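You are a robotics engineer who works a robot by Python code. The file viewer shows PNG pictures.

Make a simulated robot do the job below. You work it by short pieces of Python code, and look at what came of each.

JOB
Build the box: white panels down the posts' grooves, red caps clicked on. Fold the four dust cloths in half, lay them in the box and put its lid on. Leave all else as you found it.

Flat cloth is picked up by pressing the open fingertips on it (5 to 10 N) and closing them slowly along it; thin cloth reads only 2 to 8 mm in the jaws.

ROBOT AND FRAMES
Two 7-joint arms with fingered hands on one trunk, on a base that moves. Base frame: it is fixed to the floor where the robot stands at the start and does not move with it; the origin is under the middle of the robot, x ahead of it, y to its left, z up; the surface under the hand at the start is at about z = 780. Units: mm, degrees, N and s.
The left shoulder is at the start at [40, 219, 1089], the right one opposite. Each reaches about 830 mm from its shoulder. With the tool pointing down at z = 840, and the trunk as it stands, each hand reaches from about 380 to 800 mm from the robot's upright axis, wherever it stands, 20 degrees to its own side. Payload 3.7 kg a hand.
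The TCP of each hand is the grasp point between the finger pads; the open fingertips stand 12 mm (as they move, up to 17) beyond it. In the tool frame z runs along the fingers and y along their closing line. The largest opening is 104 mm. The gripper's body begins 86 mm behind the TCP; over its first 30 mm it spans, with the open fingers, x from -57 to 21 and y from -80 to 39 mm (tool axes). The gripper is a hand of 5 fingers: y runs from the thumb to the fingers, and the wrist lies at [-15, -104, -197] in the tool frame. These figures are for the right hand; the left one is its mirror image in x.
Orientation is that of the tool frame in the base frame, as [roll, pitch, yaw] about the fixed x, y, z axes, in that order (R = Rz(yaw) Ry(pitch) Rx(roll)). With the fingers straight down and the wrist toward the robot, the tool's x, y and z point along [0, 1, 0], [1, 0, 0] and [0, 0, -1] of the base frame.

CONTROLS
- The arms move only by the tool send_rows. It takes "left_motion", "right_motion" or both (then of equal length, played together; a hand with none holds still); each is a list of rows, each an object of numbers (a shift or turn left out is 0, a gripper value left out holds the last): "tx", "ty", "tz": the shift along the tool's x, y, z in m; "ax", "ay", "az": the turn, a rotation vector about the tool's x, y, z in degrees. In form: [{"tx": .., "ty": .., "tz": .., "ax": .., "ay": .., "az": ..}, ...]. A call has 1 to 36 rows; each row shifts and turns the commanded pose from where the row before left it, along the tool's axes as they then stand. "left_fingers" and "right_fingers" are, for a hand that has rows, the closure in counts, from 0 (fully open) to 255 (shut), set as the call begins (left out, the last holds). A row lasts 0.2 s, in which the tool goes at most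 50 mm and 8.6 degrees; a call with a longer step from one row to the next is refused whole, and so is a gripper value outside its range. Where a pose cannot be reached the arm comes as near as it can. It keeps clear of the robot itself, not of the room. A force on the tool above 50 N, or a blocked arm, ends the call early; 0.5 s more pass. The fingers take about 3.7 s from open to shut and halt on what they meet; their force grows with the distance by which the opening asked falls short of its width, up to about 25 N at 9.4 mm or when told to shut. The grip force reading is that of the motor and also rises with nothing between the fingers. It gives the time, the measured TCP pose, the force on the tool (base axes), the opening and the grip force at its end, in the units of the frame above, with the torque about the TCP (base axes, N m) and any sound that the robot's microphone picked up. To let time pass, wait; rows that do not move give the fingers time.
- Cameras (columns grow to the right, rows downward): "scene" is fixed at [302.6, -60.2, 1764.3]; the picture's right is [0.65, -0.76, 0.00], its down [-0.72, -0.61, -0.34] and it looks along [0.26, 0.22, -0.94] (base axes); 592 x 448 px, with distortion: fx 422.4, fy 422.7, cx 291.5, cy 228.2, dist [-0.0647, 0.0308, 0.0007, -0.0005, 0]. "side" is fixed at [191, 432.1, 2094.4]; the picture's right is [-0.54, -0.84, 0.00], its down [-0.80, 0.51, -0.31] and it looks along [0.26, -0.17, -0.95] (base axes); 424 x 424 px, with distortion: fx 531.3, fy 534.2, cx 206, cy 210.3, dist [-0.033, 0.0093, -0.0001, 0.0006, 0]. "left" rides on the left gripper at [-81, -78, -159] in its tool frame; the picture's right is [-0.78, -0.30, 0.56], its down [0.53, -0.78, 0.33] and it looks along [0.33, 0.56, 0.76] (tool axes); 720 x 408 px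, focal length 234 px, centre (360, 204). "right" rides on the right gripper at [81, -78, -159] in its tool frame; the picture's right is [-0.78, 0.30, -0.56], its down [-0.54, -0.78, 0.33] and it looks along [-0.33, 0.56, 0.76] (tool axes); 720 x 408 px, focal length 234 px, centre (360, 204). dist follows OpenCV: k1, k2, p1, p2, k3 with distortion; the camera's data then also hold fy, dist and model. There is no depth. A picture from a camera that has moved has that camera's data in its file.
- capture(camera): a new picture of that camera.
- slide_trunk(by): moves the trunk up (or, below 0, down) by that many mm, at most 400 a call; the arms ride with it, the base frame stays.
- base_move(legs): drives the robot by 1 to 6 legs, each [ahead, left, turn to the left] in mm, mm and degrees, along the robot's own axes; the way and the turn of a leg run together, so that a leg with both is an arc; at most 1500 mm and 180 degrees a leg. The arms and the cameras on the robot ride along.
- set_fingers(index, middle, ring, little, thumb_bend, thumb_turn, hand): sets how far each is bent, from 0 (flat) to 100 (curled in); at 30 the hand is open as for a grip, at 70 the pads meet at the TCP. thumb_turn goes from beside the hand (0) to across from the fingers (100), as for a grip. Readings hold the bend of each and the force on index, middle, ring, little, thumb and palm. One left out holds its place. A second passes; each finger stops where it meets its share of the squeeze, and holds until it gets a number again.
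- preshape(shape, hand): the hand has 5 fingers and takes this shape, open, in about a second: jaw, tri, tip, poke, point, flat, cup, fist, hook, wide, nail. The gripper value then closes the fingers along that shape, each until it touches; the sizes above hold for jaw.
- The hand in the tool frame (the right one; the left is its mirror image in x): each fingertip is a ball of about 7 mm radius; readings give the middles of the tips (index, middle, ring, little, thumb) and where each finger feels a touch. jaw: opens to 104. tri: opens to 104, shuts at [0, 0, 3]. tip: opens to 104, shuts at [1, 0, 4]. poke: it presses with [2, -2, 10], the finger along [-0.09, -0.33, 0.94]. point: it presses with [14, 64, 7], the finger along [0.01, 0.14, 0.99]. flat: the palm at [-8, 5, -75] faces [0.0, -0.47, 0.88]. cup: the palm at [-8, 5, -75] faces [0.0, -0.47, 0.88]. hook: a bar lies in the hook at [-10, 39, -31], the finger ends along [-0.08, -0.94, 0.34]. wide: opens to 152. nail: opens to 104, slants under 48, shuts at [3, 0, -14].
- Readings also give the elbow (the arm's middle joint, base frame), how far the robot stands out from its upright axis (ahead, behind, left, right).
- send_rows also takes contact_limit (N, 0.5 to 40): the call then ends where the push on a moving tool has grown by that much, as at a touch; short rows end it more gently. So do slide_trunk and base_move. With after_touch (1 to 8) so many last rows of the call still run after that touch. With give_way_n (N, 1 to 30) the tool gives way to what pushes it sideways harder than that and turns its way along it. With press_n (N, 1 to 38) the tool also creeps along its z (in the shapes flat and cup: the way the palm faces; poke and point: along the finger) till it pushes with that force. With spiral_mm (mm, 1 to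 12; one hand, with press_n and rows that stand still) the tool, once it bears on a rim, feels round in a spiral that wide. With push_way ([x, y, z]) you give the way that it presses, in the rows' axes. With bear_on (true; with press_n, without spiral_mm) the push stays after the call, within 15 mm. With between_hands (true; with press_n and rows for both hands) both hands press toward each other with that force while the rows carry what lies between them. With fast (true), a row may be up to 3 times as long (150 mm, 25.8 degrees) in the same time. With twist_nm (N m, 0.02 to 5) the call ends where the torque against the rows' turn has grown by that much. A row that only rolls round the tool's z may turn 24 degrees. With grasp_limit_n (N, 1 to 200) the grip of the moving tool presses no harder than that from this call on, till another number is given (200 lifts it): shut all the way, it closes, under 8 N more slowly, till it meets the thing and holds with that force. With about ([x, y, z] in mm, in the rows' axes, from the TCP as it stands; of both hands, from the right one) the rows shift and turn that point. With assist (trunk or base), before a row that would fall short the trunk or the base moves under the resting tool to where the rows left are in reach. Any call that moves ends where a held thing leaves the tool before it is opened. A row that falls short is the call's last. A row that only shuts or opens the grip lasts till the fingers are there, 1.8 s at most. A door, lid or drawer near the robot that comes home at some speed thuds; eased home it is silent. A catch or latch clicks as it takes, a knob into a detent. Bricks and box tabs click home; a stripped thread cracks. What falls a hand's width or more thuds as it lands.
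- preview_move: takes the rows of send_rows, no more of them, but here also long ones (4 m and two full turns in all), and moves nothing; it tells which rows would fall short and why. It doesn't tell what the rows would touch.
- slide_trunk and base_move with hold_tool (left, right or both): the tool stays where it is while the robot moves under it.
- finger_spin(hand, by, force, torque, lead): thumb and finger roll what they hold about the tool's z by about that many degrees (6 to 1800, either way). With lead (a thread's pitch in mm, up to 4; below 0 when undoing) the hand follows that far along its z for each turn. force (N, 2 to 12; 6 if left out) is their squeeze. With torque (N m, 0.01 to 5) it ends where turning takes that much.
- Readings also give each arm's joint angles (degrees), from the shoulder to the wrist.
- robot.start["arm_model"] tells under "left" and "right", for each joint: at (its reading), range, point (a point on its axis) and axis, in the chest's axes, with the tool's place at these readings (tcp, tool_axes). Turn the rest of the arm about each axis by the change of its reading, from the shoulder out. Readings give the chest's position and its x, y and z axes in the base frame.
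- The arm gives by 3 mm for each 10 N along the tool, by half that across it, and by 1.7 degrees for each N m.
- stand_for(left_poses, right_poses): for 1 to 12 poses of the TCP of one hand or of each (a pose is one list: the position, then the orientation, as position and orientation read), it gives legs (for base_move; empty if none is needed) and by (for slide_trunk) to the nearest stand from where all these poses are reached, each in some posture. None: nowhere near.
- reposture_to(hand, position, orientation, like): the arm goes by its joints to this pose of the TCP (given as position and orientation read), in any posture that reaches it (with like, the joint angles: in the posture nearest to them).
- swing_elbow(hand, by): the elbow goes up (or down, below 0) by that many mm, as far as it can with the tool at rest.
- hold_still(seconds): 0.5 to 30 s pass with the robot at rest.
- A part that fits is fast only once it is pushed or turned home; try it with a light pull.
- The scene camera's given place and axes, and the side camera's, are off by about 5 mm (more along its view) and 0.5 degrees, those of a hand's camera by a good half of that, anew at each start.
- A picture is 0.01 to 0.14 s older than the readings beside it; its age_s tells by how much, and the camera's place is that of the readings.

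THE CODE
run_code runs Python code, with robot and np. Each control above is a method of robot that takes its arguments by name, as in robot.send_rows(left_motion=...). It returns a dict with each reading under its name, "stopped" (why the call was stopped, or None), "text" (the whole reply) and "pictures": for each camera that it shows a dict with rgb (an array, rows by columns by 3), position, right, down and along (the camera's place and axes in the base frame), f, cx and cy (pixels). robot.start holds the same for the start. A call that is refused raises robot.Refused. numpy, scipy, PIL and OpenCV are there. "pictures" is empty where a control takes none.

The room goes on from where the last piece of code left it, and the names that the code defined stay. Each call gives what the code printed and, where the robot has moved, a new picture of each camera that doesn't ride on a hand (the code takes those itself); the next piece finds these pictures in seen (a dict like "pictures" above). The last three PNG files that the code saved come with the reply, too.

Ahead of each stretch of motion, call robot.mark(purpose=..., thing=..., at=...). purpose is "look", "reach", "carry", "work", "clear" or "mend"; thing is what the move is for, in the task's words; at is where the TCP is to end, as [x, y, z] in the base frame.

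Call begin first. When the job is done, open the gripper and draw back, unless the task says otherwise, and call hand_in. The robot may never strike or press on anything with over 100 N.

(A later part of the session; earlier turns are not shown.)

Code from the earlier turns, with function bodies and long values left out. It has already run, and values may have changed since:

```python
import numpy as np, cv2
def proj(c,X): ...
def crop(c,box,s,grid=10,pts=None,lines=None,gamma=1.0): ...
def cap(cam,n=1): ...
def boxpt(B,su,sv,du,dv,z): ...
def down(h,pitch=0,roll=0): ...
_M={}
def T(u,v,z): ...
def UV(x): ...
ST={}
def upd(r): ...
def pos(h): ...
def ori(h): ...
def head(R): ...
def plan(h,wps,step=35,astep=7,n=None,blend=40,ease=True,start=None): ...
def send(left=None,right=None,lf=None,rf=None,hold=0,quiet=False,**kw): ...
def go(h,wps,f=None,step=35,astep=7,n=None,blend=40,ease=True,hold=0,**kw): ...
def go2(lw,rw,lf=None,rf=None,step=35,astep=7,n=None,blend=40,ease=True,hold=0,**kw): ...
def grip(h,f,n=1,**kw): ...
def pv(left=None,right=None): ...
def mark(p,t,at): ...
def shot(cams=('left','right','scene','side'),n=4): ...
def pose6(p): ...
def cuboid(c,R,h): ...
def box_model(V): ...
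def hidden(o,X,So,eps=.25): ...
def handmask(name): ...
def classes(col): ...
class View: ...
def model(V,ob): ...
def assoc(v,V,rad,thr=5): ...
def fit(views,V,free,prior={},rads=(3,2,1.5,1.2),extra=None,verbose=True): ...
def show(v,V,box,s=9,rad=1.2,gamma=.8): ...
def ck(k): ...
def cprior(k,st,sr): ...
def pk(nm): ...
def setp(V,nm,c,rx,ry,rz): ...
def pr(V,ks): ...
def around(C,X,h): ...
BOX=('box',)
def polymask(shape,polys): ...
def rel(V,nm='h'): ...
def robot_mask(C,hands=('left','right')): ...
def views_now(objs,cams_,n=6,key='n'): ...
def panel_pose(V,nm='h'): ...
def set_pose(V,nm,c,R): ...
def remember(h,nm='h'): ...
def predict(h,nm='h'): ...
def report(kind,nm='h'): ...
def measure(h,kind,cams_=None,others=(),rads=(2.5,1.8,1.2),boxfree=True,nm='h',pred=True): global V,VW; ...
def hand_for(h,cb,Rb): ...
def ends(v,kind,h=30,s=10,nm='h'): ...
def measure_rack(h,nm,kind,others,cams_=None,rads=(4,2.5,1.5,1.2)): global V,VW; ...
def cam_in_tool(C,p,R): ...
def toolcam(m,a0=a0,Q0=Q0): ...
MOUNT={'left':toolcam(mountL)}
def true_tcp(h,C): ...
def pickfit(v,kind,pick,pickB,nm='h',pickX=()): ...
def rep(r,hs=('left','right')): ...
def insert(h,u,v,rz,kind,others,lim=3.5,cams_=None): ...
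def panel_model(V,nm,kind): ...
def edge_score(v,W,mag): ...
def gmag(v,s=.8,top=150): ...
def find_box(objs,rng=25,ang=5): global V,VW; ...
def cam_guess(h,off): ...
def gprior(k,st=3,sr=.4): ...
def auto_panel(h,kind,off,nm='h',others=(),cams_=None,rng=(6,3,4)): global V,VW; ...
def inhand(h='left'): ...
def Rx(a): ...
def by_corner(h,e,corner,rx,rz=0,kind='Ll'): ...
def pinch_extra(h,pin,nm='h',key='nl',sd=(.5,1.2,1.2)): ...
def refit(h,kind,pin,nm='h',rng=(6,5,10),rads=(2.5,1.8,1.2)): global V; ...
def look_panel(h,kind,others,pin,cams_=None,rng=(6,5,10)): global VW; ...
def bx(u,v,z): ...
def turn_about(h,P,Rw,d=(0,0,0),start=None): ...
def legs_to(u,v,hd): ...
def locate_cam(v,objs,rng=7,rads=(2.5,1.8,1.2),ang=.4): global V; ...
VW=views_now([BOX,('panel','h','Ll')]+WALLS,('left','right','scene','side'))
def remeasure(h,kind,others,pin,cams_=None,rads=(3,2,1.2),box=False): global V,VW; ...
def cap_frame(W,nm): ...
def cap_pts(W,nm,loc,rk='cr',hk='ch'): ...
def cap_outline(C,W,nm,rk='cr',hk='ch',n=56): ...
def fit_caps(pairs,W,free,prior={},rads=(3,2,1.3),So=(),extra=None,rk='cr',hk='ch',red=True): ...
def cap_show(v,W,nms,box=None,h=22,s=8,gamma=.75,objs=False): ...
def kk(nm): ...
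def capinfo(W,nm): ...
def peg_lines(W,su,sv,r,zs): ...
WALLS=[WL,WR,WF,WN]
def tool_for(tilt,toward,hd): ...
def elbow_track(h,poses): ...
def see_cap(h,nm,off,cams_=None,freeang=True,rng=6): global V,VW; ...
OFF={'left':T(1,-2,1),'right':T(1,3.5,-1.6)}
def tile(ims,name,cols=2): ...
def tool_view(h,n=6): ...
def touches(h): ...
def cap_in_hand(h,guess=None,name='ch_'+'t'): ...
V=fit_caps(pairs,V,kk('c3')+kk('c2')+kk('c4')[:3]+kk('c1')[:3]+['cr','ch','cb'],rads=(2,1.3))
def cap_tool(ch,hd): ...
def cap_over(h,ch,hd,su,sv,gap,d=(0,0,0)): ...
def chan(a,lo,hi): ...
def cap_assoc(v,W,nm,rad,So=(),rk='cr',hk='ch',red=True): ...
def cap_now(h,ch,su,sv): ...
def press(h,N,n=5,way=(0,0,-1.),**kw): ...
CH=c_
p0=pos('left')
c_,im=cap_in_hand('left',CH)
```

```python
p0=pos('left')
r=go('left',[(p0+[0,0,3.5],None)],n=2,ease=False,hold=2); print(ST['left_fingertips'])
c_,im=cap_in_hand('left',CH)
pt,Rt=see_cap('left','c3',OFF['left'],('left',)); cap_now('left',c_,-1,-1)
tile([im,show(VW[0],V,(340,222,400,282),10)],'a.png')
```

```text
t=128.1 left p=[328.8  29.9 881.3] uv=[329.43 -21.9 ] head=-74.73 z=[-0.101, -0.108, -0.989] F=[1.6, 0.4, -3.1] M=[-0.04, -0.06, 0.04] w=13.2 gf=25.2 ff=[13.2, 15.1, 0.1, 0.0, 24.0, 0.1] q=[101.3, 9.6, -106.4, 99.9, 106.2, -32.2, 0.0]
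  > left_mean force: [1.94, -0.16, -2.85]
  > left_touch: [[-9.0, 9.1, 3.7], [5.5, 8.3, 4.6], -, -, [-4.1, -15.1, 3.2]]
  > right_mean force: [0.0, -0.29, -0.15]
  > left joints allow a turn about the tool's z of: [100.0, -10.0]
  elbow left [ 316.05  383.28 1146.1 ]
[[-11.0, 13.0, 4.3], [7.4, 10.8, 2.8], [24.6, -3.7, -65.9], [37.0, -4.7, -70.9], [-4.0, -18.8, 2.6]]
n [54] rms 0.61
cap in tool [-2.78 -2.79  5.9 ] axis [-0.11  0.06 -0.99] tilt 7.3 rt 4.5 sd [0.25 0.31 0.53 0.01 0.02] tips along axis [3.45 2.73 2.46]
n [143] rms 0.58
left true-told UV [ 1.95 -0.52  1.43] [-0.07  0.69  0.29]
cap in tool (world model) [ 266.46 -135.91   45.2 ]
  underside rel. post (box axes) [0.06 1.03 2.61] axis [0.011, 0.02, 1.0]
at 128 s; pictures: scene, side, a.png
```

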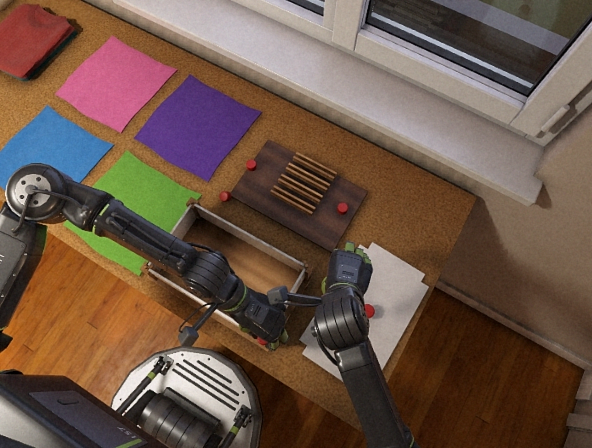

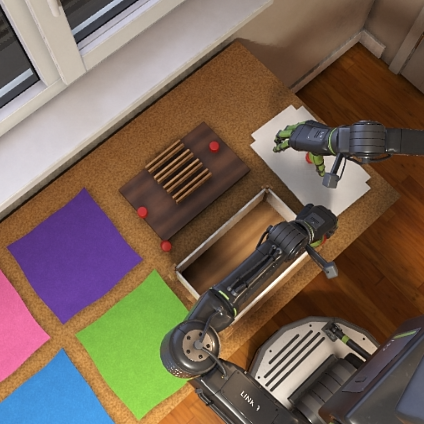

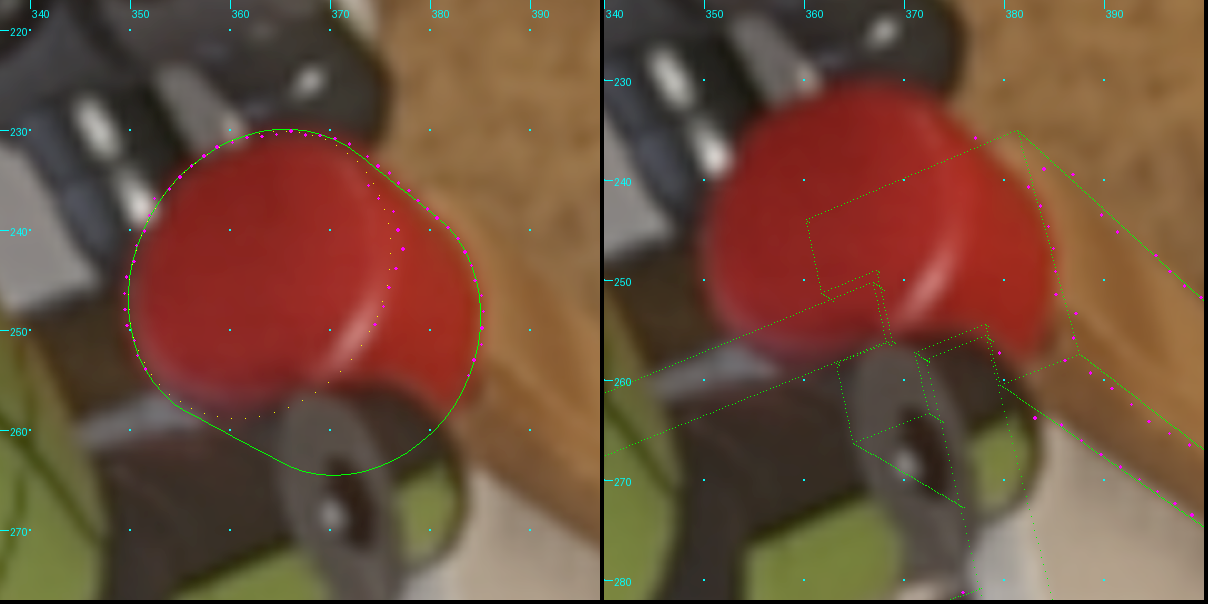

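```python
mark('clear','red cap',pos('left'))
r=grip('left',162,1)
I=shot(('left',))
print(ST['left_fingertips'])
VW=views_now([BOX]+WALLS,('scene','side'))
CAPIN=np.array([0,.4,6.0])
RL=tool_for(21,166,-100); c2=cap_frame(V,'c2')[0]; print(UV(c2))
RR=down(12); c4=cap_frame(V,'c4')[0]; print(UV(c4))
OFF['left']=T(1.5,-4,0); OFF['right']=T(1,3.5,-1.6)
XL=c2-RL@CAPIN-OFF['left']; XR=c4-RR@CAPIN-OFF['right']
pl=pos('left')
lw=[(pl+[0,0,55],None),(XL+[0,0,135],RL),(XL+[0,0,40],RL)]
rw=[(XR+[-30,-10,130],RR),(XR+[0,0,40],RR)]
PL=plan('left',lw,blend=30);PR=plan('right',rw,n=len(PL)); print(len(PL))
print(elbow_track('left',PL)[::2]);print(elbow_track('right',PR)[::2]); pv(PL,PR)
for x,R in PL: print(UV(x),head(R).round(0))
crop(I['left'],(300,180,440,300),8).save('a.png')
```

```text
t=129.4 left p=[328.7  29.6 882.9] uv=[329.28 -22.18] head=-74.81 z=[-0.102, -0.11, -0.989] F=[-0.2, 0.0, -0.1] M=[-0.02, -0.04, 0.02] w=37.0 gf=0.0 ff=[0.1, 0.0, 0.0, 0.0, 0.0, 0.1] q=[101.2, 9.6, -106.2, 99.8, 106.4, -32.4, -0.2]
  > left_mean force: [0.44, 0.11, -1.35]
  > right_mean force: [0.0, -0.26, -0.12]
  > left joints allow a turn about the tool's z of: [100.0, -10.0]
  elbow left [ 316.05  383.28 1146.1 ]
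[[-9.8, 25.4, 4.0], [9.0, 25.6, 3.5], [25.3, -8.6, -58.1], [36.0, -8.1, -63.4], [0.4, -27.4, 3.2]]
[574.51 256.85 790.92]
[696.76 -12.52 794.57]
16
[[ 314.38  383.1  1150.33    0.    101.82   10.07 -104.72   99.55  108.19  -34.14   -1.25]
 [ 307.38  407.45 1162.38    0.    103.93   14.61 -100.12   99.05  112.82  -40.56   -8.02]
 [ 299.03  447.42 1147.02    0.    101.3    22.11  -98.11   97.08  114.36  -45.36  -22.45]
 [ 288.43  478.31 1132.27    0.     98.65   28.16  -95.69   92.94  116.21  -50.11  -37.41]
 [ 278.87  499.4  1118.99    0.     96.03   32.46  -92.98   86.5   118.24  -54.83  -52.79]
 [ 273.24  510.28 1107.57    0.     93.54   34.75  -90.07   77.45  120.38  -59.68  -68.58]
 [ 273.18  511.28 1090.6     0.     89.79   34.96  -87.74   67.13  121.85  -62.68  -84.05]
 [ 273.11  508.77 1060.29    0.     83.48   34.42  -88.53   65.79  121.11  -57.99  -88.66]]
[[ 214.84 -343.48 1066.31    0.     80.82   55.1   -65.24  108.74 -111.73   78.42 -142.86]
 [ 238.53 -321.85 1064.2     0.     81.38   49.34  -66.69  101.62 -114.84   78.2  -142.21]
 [ 262.29 -295.13 1063.31    0.     82.11   42.92  -68.12   92.82 -117.78   77.39 -142.05]
 [ 283.6  -264.98 1064.03    0.     82.98   36.3   -69.37   82.84 -120.18   75.96 -142.52]
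 [ 302.52 -230.18 1066.55    0.     84.02   29.2   -70.4    71.24 -122.06   73.81 -143.76]
 [ 315.78 -195.63 1063.82    0.     83.83   22.53  -71.4    59.35 -123.72   69.87 -145.5 ]
 [ 320.07 -176.11 1050.84    0.     81.55   18.88  -72.12   51.68 -124.49   64.61 -148.01]
 [ 322.29 -158.29 1038.48    0.     79.38   15.59  -72.55   44.54 -124.81   59.68 -150.53]]
every row is in reach
[329.28 -22.18 896.85] -75.0
[330.91 -20.27 924.42] -75.0
[349.69   1.78 937.36] -76.0
[372.29  28.33 936.76] -78.0
[394.89  54.88 936.17] -79.0
[417.49  81.43 935.57] -81.0
[440.09 107.98 934.97] -83.0
[462.7  134.54 934.37] -84.0
[485.3  161.09 933.78] -86.0
[507.9  187.64 933.18] -87.0
[530.5  214.19 932.58] -89.0
[553.1  240.74 931.92] -90.0
[570.08 260.68 913.11] -92.0
[571.   261.76 878.36] -92.0
[571.   261.76 850.46] -92.0
[571.   261.76 836.51] -92.0
at 129 s; pictures: scene, side, a.png
```

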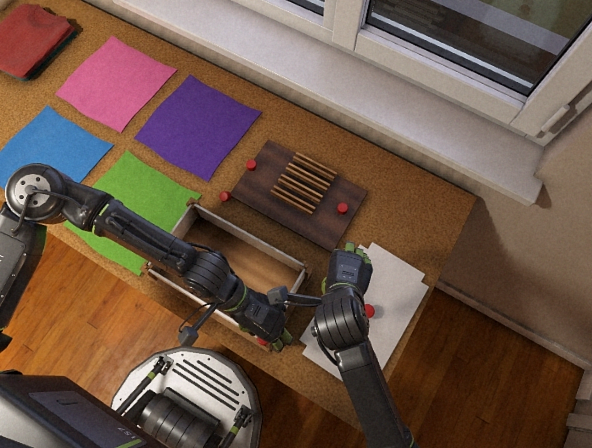

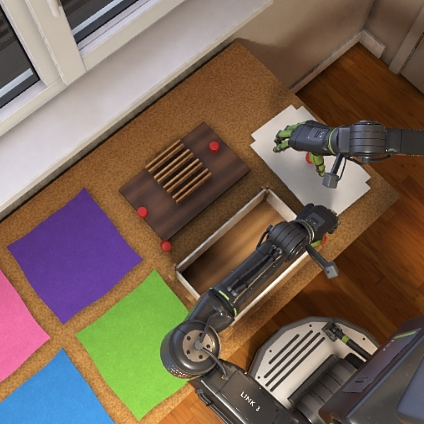

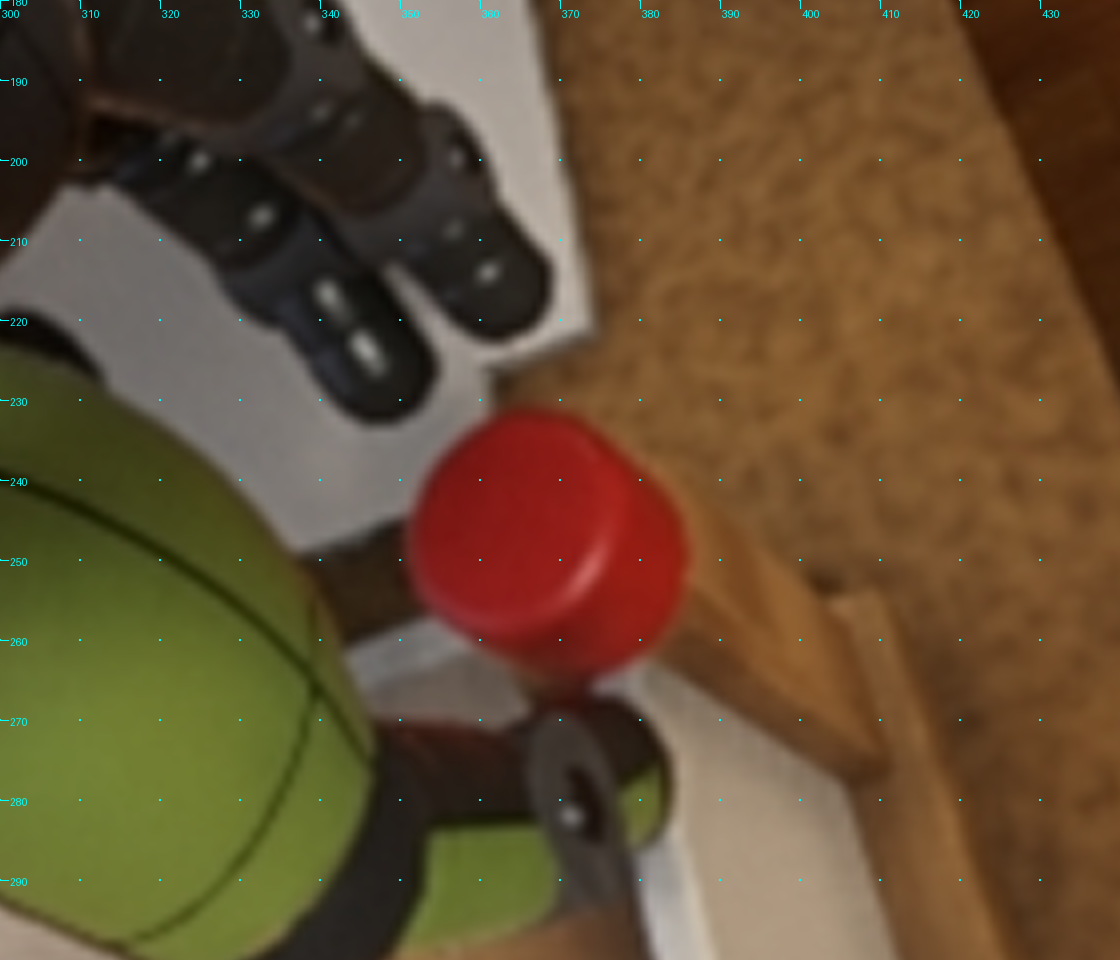

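```python
OFF['left']=T(1,-.5,1)
pt,Rt=see_cap('left','c3',OFF['left'],('left',))
v=View('left',dict(VW[0].cam),[],polymask((408,720),[[(340,267),(385,267),(385,300),(340,300)]]),VW[0].camkey); v.ring=True
v.cam['rgb']=cap('left',16)['rgb']; v.img=v.cam['rgb'].astype(np.float32)
P=boxpt(V,-1,-1,0,0,V['zt'])
W=dict(V); W.update(zip(kk('s'),[P[0],P[1],P[2]+10,0,0])); W.update(cb=2.)
W=fit_caps([(v,'s')],W,['sx','sy','sz','cr','ch','cb','rb'],{'sx':(P[0],.3),'sy':(P[1],.3),'rb':(.6,.2),'cb':(2,.7)},rads=(3,2,1.3,1.3))
pr(W,['sx','sy','sz','cr','ch','cb','rb']); print(P,'gap',W['sz']-W['ch']/2-P[2])
W2=fit_caps([(v,'s')],W,kk('s'),{},rads=(1.3,1.3)); capinfo(W2,'s')
cap_show(v,W,'s',h=26,s=16).save('a.png')
print(_M['right'][5])
```

```text
n [140] rms 0.63
left true-told UV [ 2.18 -0.47  1.37] [-0.21  0.59  0.39]
cap in tool (world model) [ 266.6  -136.56   45.89]
n [89] rms 0.6
sx=327.40±0.22  sy=30.38±0.21  sz=875.57±0.49  cr=12.69±0.07  ch=19.29±0.60  cb=2.23±0.49  rb=0.60±0.20
[326.87  29.82 865.16] gap 0.7621623353242057
n [89] rms 0.53
s centre UV [328.23 -21.33 875.3 ] tilt 1.0 toward 9 (UV) sd [0.24 0.24 0.53 0.01 0.01]
[[ -66.  170.]
 [ -23.  147.]
 [-147.  147.]
 [   2.  144.]
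 [-164.  164.]
 [-115.  115.]
 [-172.  172.]]
at 129 s; pictures: a.png
```

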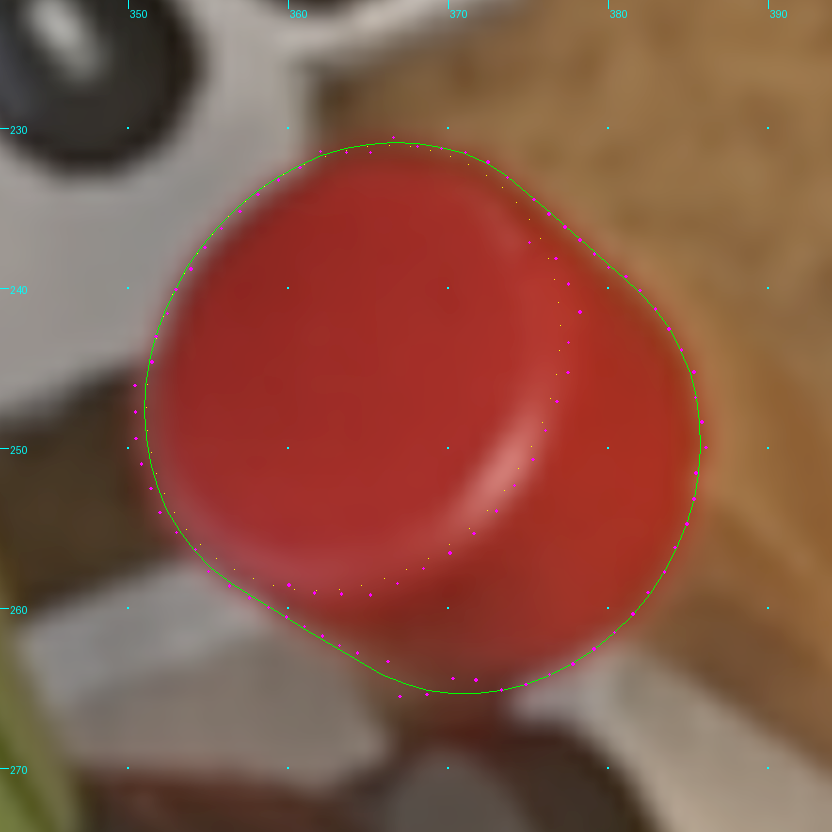

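```python
V.update(cr=12.69,ch=19.3,cb=2.2,rb=.6)
OFF['left']=T(1.5,-4,0)
RR=down(4); XR=c4-RR@CAPIN-OFF['right']
mark('reach','red caps',XR)
r=upd(robot.preshape(shape='tri',hand='right'))
pl=pos('left')
lw=[(pl+[0,0,55],None),(XL+[0,0,135],RL),(XL+[0,0,45],RL)]
rw=[(XR+[-30,-10,130],RR),(XR+[0,0,45],RR)]
PL=plan('left',lw,blend=30);PR=plan('right',rw,n=len(PL))
r=send(PL,PR,rf=162)
I=shot(('left','right'))
tile([crop(I[h],(180,80,540,380),2.6,grid=0) for h in('left','right')],'a.png')
```

```text
t=134.8 left p=[522.3 347.4 841.3] uv=[570.21 261.42] head=-91.27 z=[0.353, -0.032, -0.935] F=[0.0, 0.1, 0.0] M=[-0.02, 0.0, 0.0] w=37.0 gf=0.1 ff=[0.0, 0.0, 0.0, 0.0, 0.1, 0.0] q=[82.6, 34.8, -88.1, 67.1, 120.0, -57.1, -87.7]
t=134.8 right p=[689.1  93.5 847.7] uv=[695.24 -15.45] head=4.10 z=[-0.002, -0.0, -1.0] F=[-0.1, 0.0, 0.0] M=[-0.02, -0.01, 0.0] w=38.0 gf=0.1 ff=[0.0, 0.0, 0.0, 0.0, 0.1, 0.1] q=[80.3, 14.6, -74.7, 44.7, -128.4, 62.2, -140.2]
  > left joints allow a turn about the tool's z of: [100.0, -40.0]
  > right joints allow a turn about the tool's z of: [30.0, -20.0]
  elbow left [ 271.58  512.93 1054.9 ]
  elbow right [ 322.66 -150.33 1042.  ]
at 135 s; pictures: scene, side, a.png
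```

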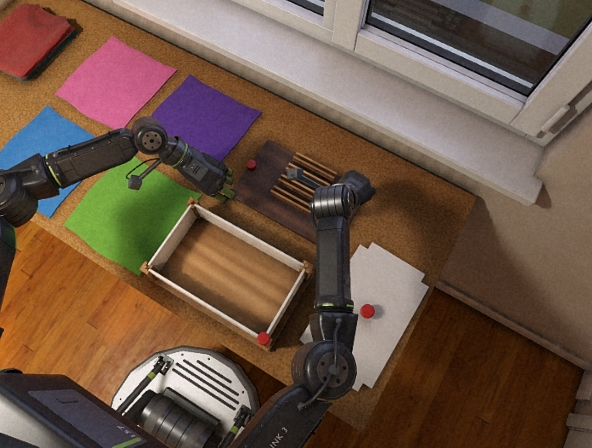

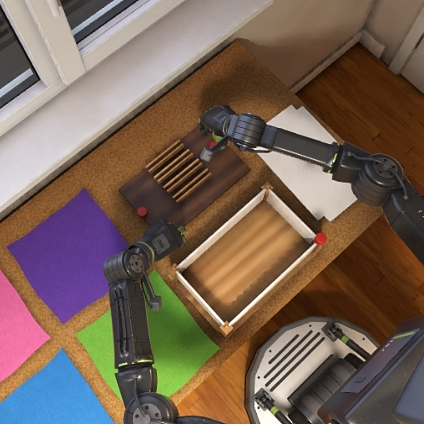

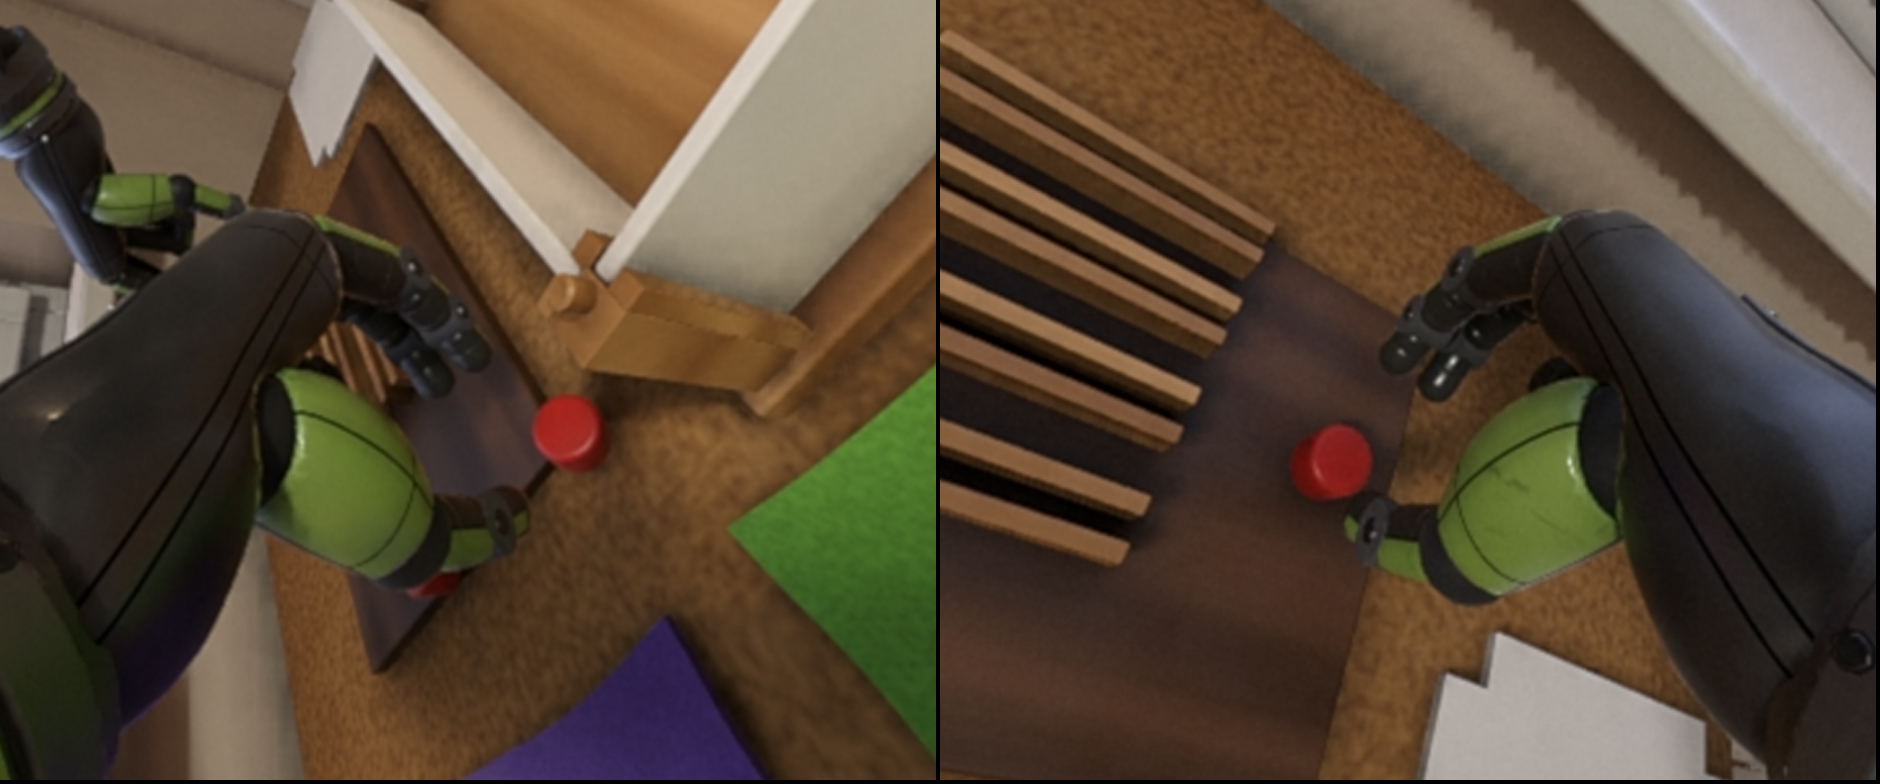

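```python
print(MOUNT['left'].keys()); 
for h in MOUNT: print(h,{k:np.round(MOUNT[h][k],3).tolist() for k in('position','right','down','along','f','cx','cy')})
print(ST['left_fingertips'],ST['right_fingertips'])
L=cap('left',12)['rgb'];Rm=cap('right',12)['rgb']
cl=dict(MOUNT['left']);cl['rgb']=L; cr_=dict(MOUNT['right']);cr_['rgb']=Rm
def balls(c,h): 
    o=[]
    for k in(0,1,4):
        p=np.array(ST[h+'_fingertips'][k]);d=p-c['position'];d/=np.linalg.norm(d);e=np.cross(d,[0,0,1]);e/=np.linalg.norm(e);f=np.cross(d,e)
        o.append([p+7*(np.cos(t)*e+np.sin(t)*f) for t in np.linspace(0,2*np.pi,30)])
    return o
tile([crop(cl,(320,190,400,305),9,lines=balls(cl,'left'),gamma=.6),crop(cr_,(320,190,400,305),9,lines=balls(cr_,'right'),gamma=.6)],'a.png')
```

```text
dict_keys(['position', 'right', 'down', 'along', 'f', 'cx', 'cy'])
left {'position': [-82.988, -82.895, -160.672], 'right': [-0.776, -0.298, 0.555], 'down': [0.536, -0.775, 0.334], 'along': [0.331, 0.558, 0.761], 'f': 234.0, 'cx': 360.0, 'cy': 204.0}
right {'position': [81.251, -78.358, -159.0], 'right': [-0.776, 0.295, -0.558], 'down': [-0.535, -0.777, 0.332], 'along': [-0.335, 0.556, 0.761], 'f': 234.0, 'cx': 360.0, 'cy': 204.0}
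[[-9.8, 25.4, 4.0], [9.0, 25.6, 3.5], [24.4, -8.2, -55.3], [35.9, -7.9, -61.8], [0.4, -27.4, 3.2]] [[9.8, 25.8, 4.4], [-9.3, 25.8, 3.7], [-24.6, -6.7, -54.3], [-36.3, -8.8, -60.7], [0.9, -27.5, 3.3]]
at 135 s; pictures: a.png
```

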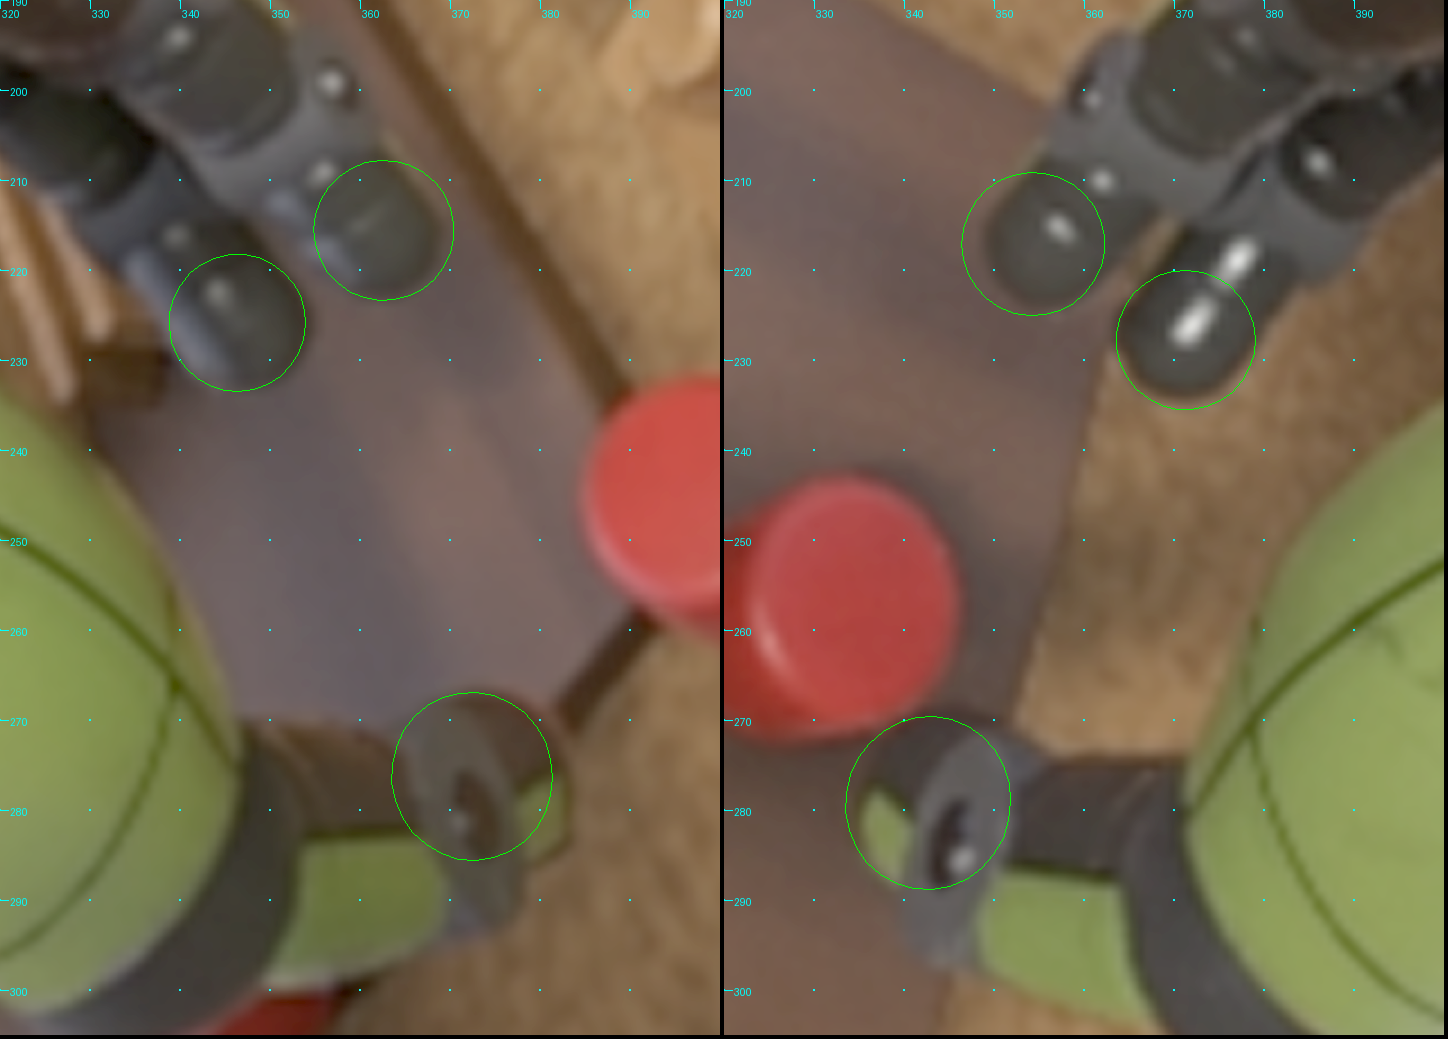

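```python
m=dict(MOUNT['right']); m['position']=np.array(m['position'])-.9*np.array(m['right'])+.55*np.array(m['down']); MOUNT['right']=m
def world_cam(h,off=None,n=8):
    off=OFF[h] if off is None else off
    c=dict(MOUNT[h]);R=ori(h); c['position']=pos(h)+off+R@c['position']
    for k in('right','down','along'): c[k]=R@np.array(c[k])
    c['rgb']=cap(h,n)['rgb'];c['name']=h; return c
def thumb_mask(h):
    c=MOUNT[h];tb=np.array(ST[h+'_fingertips'][4]); u,v=proj(c,tb); sg=1 if h=='left' else -1
    return polymask((408,720),[[(u+sg*a,v+b) for a,b in[(-60,-8),(-24,-8),(-8,-10),(2,-12),(9,-10),(13,-3),(13,8),(6,22),(-60,40)]]])
def cap_seen(h,nm,z=None,sz=1.5,upright=False):
    w=View('t',world_cam(h),[],thumb_mask(h),'none'); w.ring=True
    W=dict(V); pri={nm+'z':(V[nm+'z'] if z is None else z,sz)}
    if upright: W[nm+'ax']=W[nm+'ay']=0.
    W=fit_caps([(w,nm)],W,kk(nm)[:3 if upright else 5],pri,rads=(5,3,2,1.3)); capinfo(W,nm)
    return cap_frame(W,nm),cap_show(w,W,nm,h=24,s=12)
# the box may have slid a little in the pull test
VW=views_now([BOX]+WALLS,('scene','side')); V=fit(VW,V,['cx','cy','th'],{},(2,1.5,1.2)); pr(V,['cx','cy','th'])
pt,Rt=see_cap('left','c2',OFF['left'],('left',))
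(cL,aL),i1=cap_seen('left','c2'); (cR,aR),i2=cap_seen('right','c4',796,upright=True)
tile([i1,i2,show(VW[0],V,(370,140,480,250),6)],'a.png',3)
```

```text
n [404, 468] rms 0.38
cx=386.36±0.07  cy=195.57±0.07  th=10.13±0.04
n [450] rms 0.57
left true-told UV [ 0.21 -0.71  1.89] [ 0.22 -0.52  0.16]
cap in tool (world model) [-14.56   1.92  50.48]
n [86] rms 0.5
c2 centre UV [574.09 257.61 791.18] tilt 31.6 toward 175 (UV) sd [0.56 0.4  0.65 0.02 0.02]
n [75] rms 0.43
c4 centre UV [694.66 -12.55 796.95] tilt 0.0 toward 0 (UV) sd [0.33 0.29 0.75 0.   0.  ]
at 135 s; pictures: a.png
```

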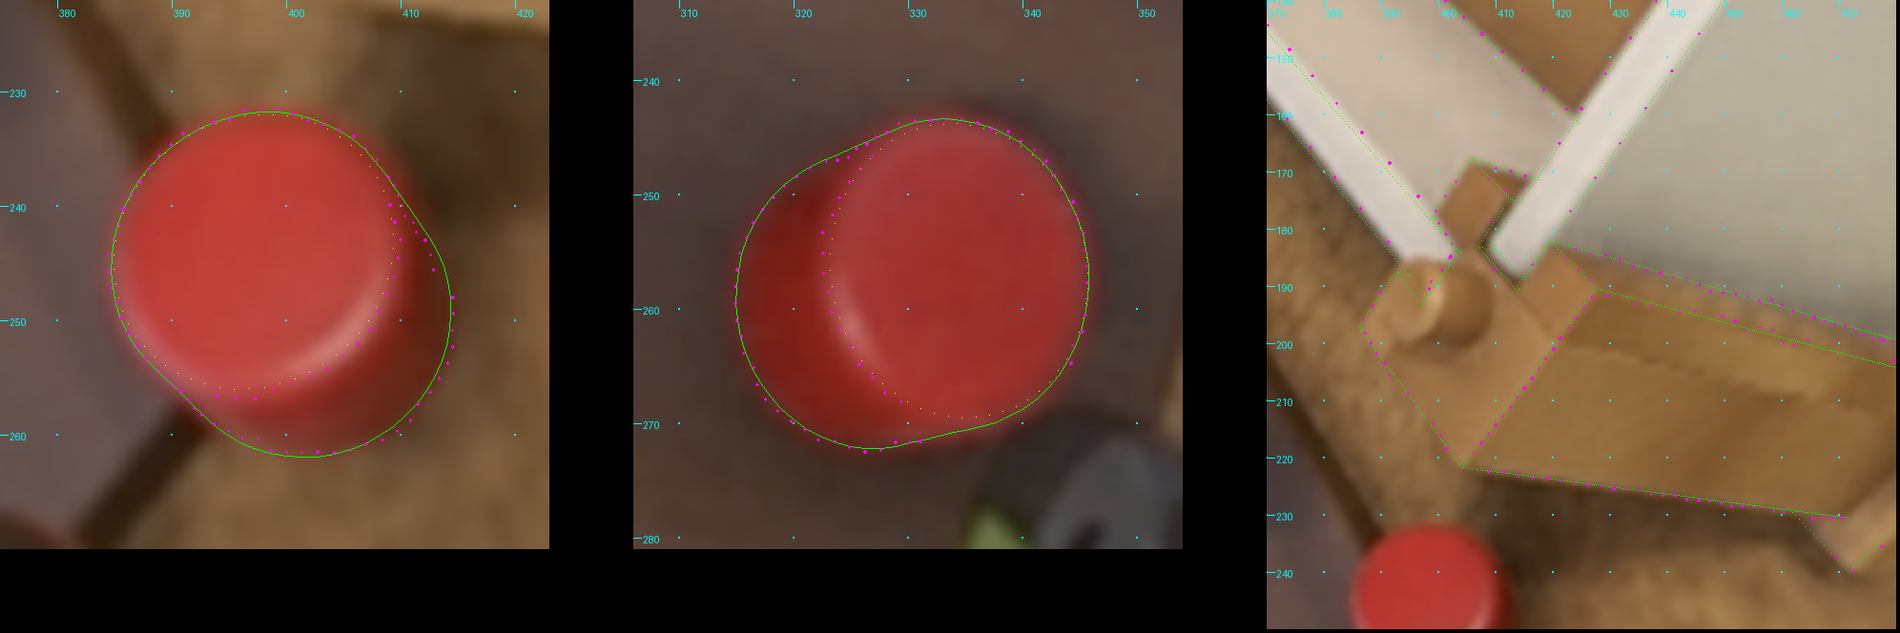

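```python
CAPIN=np.array([0,-1.2,7.3])
RL=tool_for(22,173,-100); XL=cL-RL@CAPIN-OFF['left']; XR=cR-RR@CAPIN-OFF['right']
print(XL-pos('left'),XR-pos('right'))
mark('reach','red caps',XL)
go2([(XL+[0,0,20],RL)],[(XR+[0,0,20],RR)],n=3,quiet=True)
r=go2([(XL,RL)],[(XR,RR)],n=4,ease=False,contact_limit=3)
V.update(zip(kk('c2')[:3],cL));V.update(zip(kk('c4')[:3],cR))
(cL2,aL2),i1=cap_seen('left','c2'); (cR2,aR2),i2=cap_seen('right','c4',upright=True)
for h,c in(('left',cL2),('right',cR2)): print(h,ori(h).T@(c-pos(h)-OFF[h]))
I=shot(('left','right'))
tile([crop(I['left'],(300,130,460,310),5,grid=0),crop(I['right'],(260,130,420,310),5,grid=0)],'a.png')
```

```text
[  1.36  -3.78 -45.27] [ -0.27  -0.76 -41.85]
t=137.1 left p=[523.6 344.4 795.7] uv=[571.03 258.25] head=-90.42 z=[0.372, 0.017, -0.928] F=[0.2, 0.0, -0.2] M=[-0.03, 0.02, 0.0] w=37.0 gf=0.0 ff=[0.0, 0.0, 0.0, 0.1, 0.0, 0.0] q=[80.0, 33.6, -91.6, 67.2, 117.4, -51.0, -88.1]
t=137.1 right p=[689.5  93.1 805.1] uv=[695.58 -15.91] head=3.70 z=[0.004, -0.002, -1.0] F=[-0.1, -0.1, -0.2] M=[0.02, -0.03, 0.01] w=38.0 gf=0.0 ff=[0.1, 0.0, 0.1, 0.1, 0.1, 0.1] q=[76.9, 13.5, -76.1, 42.2, -130.1, 57.6, -138.7]
  > left joints allow a turn about the tool's z of: [110.0, -30.0]
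  > right joints allow a turn about the tool's z of: [30.0, -20.0]
  elbow left [ 273.65  507.44 1041.  ]
  elbow right [ 320.45 -143.8  1021.9 ]
n [83] rms 0.67
c2 centre UV [573.31 258.77 791.99] tilt 31.5 toward 177 (UV) sd [0.59 0.36 0.56 0.02 0.02]
n [83] rms 0.41
c4 centre UV [694.29 -12.33 797.52] tilt 0.0 toward 0 (UV) sd [0.28 0.26 0.51 0.   0.  ]
left [-0.38 -1.43  5.92]
right [-0.12 -2.31  5.97]
at 137 s; pictures: scene, side, a.png
```

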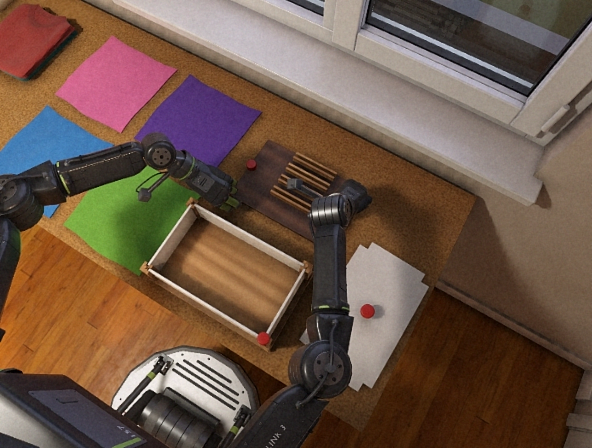

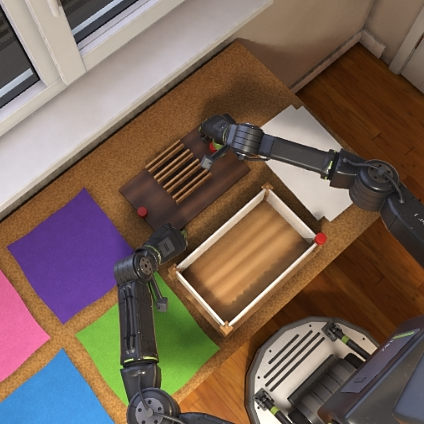

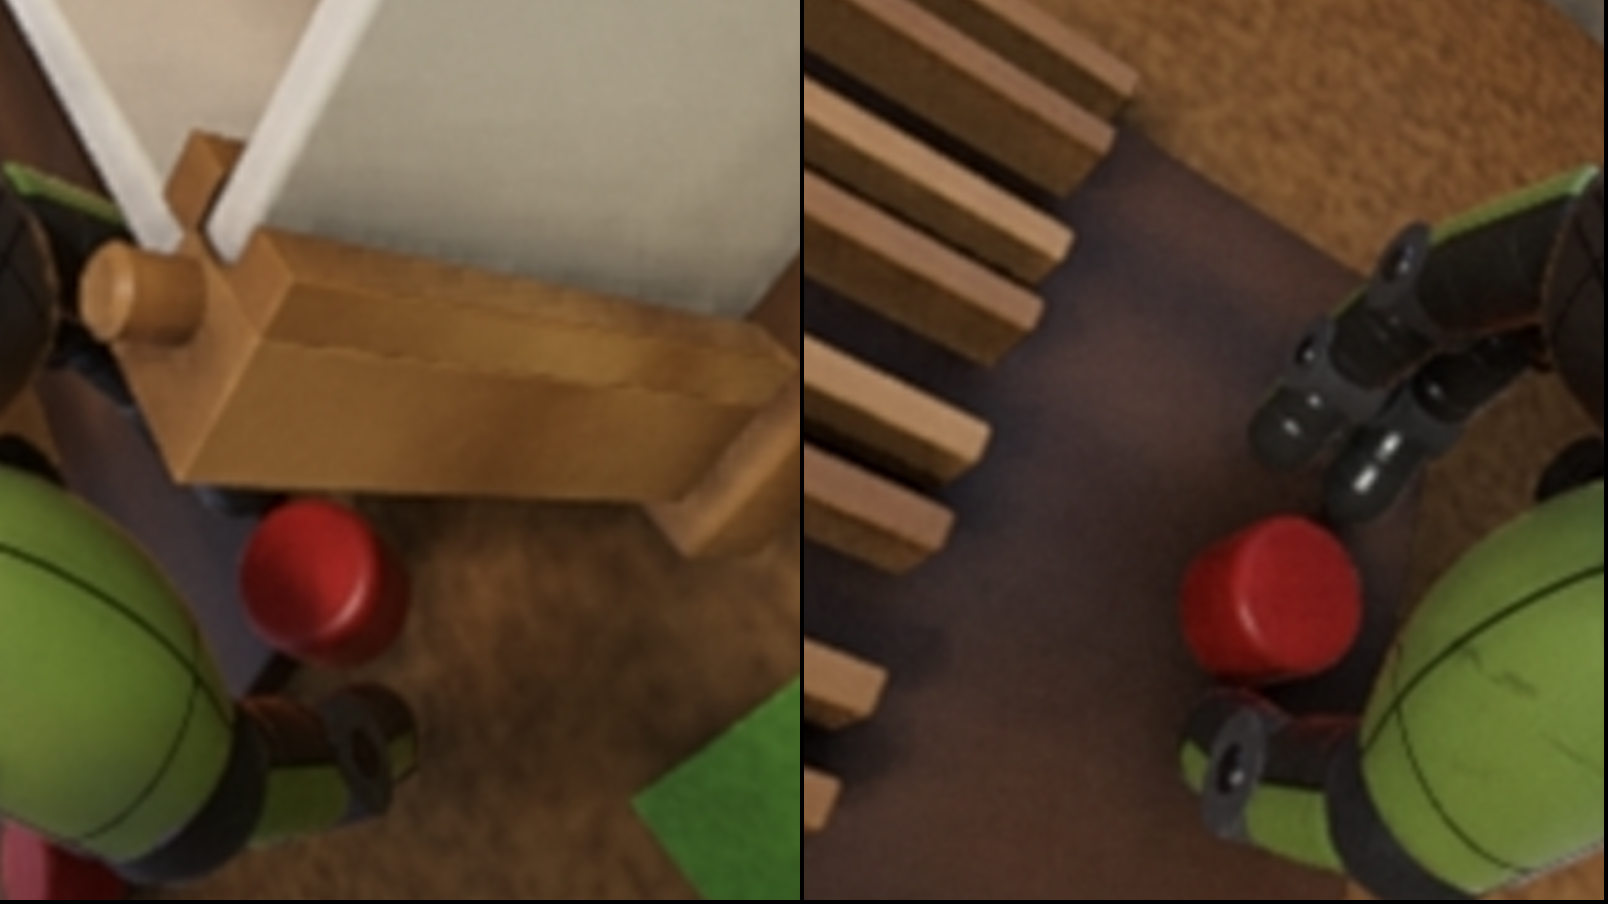

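```python
r=send([(pos('left')-ori('left')[:,2]*1.6,ori('left'))],[(pos('right')+[0,0,1.6],ori('right'))],lf=255,rf=255,hold=5)
print(ST['left_fingertips'],ST['right_fingertips'])
CHS={}
CHS['left'],i1=cap_in_hand('left',(np.array([0,-2.5,7.5]),np.array([-.16,0,-.98])))
CHS['right'],i2=cap_in_hand('right',(np.array([0,-2.5,7.5]),np.array([0,0,-1.])))
tile([i1,i2],'a.png')
```

```text
t=138.7 left p=[522.3 344.1 797.1] uv=[569.7  258.16] head=-90.42 z=[0.372, 0.017, -0.928] F=[0.1, -0.1, -0.2] M=[0.0, 0.01, 0.01] w=16.5 gf=17.4 ff=[10.5, 10.0, 0.0, 0.0, 19.3, 0.0] q=[80.2, 33.8, -91.7, 67.7, 117.3, -50.9, -87.7]
t=138.7 right p=[689.   93.4 807.7] uv=[695.13 -15.53] head=3.70 z=[0.004, -0.002, -1.0] F=[-0.5, 0.1, 0.5] M=[-0.03, -0.04, 0.0] w=18.2 gf=19.8 ff=[6.8, 9.5, 0.1, 0.1, 16.1, 0.0] q=[77.1, 13.7, -76.1, 42.6, -130.1, 57.9, -138.7]
  > left_mean force: [-0.03, -0.19, -0.03]
  > left_touch: [[-7.0, 13.1, 3.5], [5.9, 12.5, 5.6], -, -, [-1.0, -11.3, 2.9]]
  > right_mean force: [-0.25, -0.03, 0.25]
  > right_touch: [[6.6, 10.2, 4.1], [-7.3, 11.3, 4.2], -, -, [-0.6, -12.6, 2.6]]
  > left joints allow a turn about the tool's z of: [110.0, -30.0]
  > right joints allow a turn about the tool's z of: [30.0, -20.0]
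  elbow left [ 272.82  508.58 1041.  ]
  elbow right [ 320.19 -144.77 1024.1 ]
[[-8.2, 17.7, 3.8], [8.0, 14.7, 3.8], [24.3, -7.0, -61.0], [35.6, -8.4, -66.2], [-0.1, -15.7, 2.9]] [[9.1, 14.2, 3.2], [-9.0, 16.0, 3.9], [-24.8, -6.5, -60.3], [-36.8, -7.2, -66.5], [0.8, -17.5, 2.5]]
n [47] rms 1.02
cap in tool [0.42 0.4  6.7 ] axis [-0.4   0.27 -0.88] tilt 28.6 rt 3.9 sd [0.28 0.32 0.55 0.04 0.04] tips along axis [10.64  3.43 -0.83]
n [53] rms 0.5
cap in tool [-0.7  -0.42  9.62] axis [-0.05 -0.03 -1.  ] tilt 3.5 rt 5.1 sd [0.31 0.37 0.64 0.01 0.02] tips along axis [5.44 5.61 7.57]
at 139 s; pictures: scene, side, a.png
```

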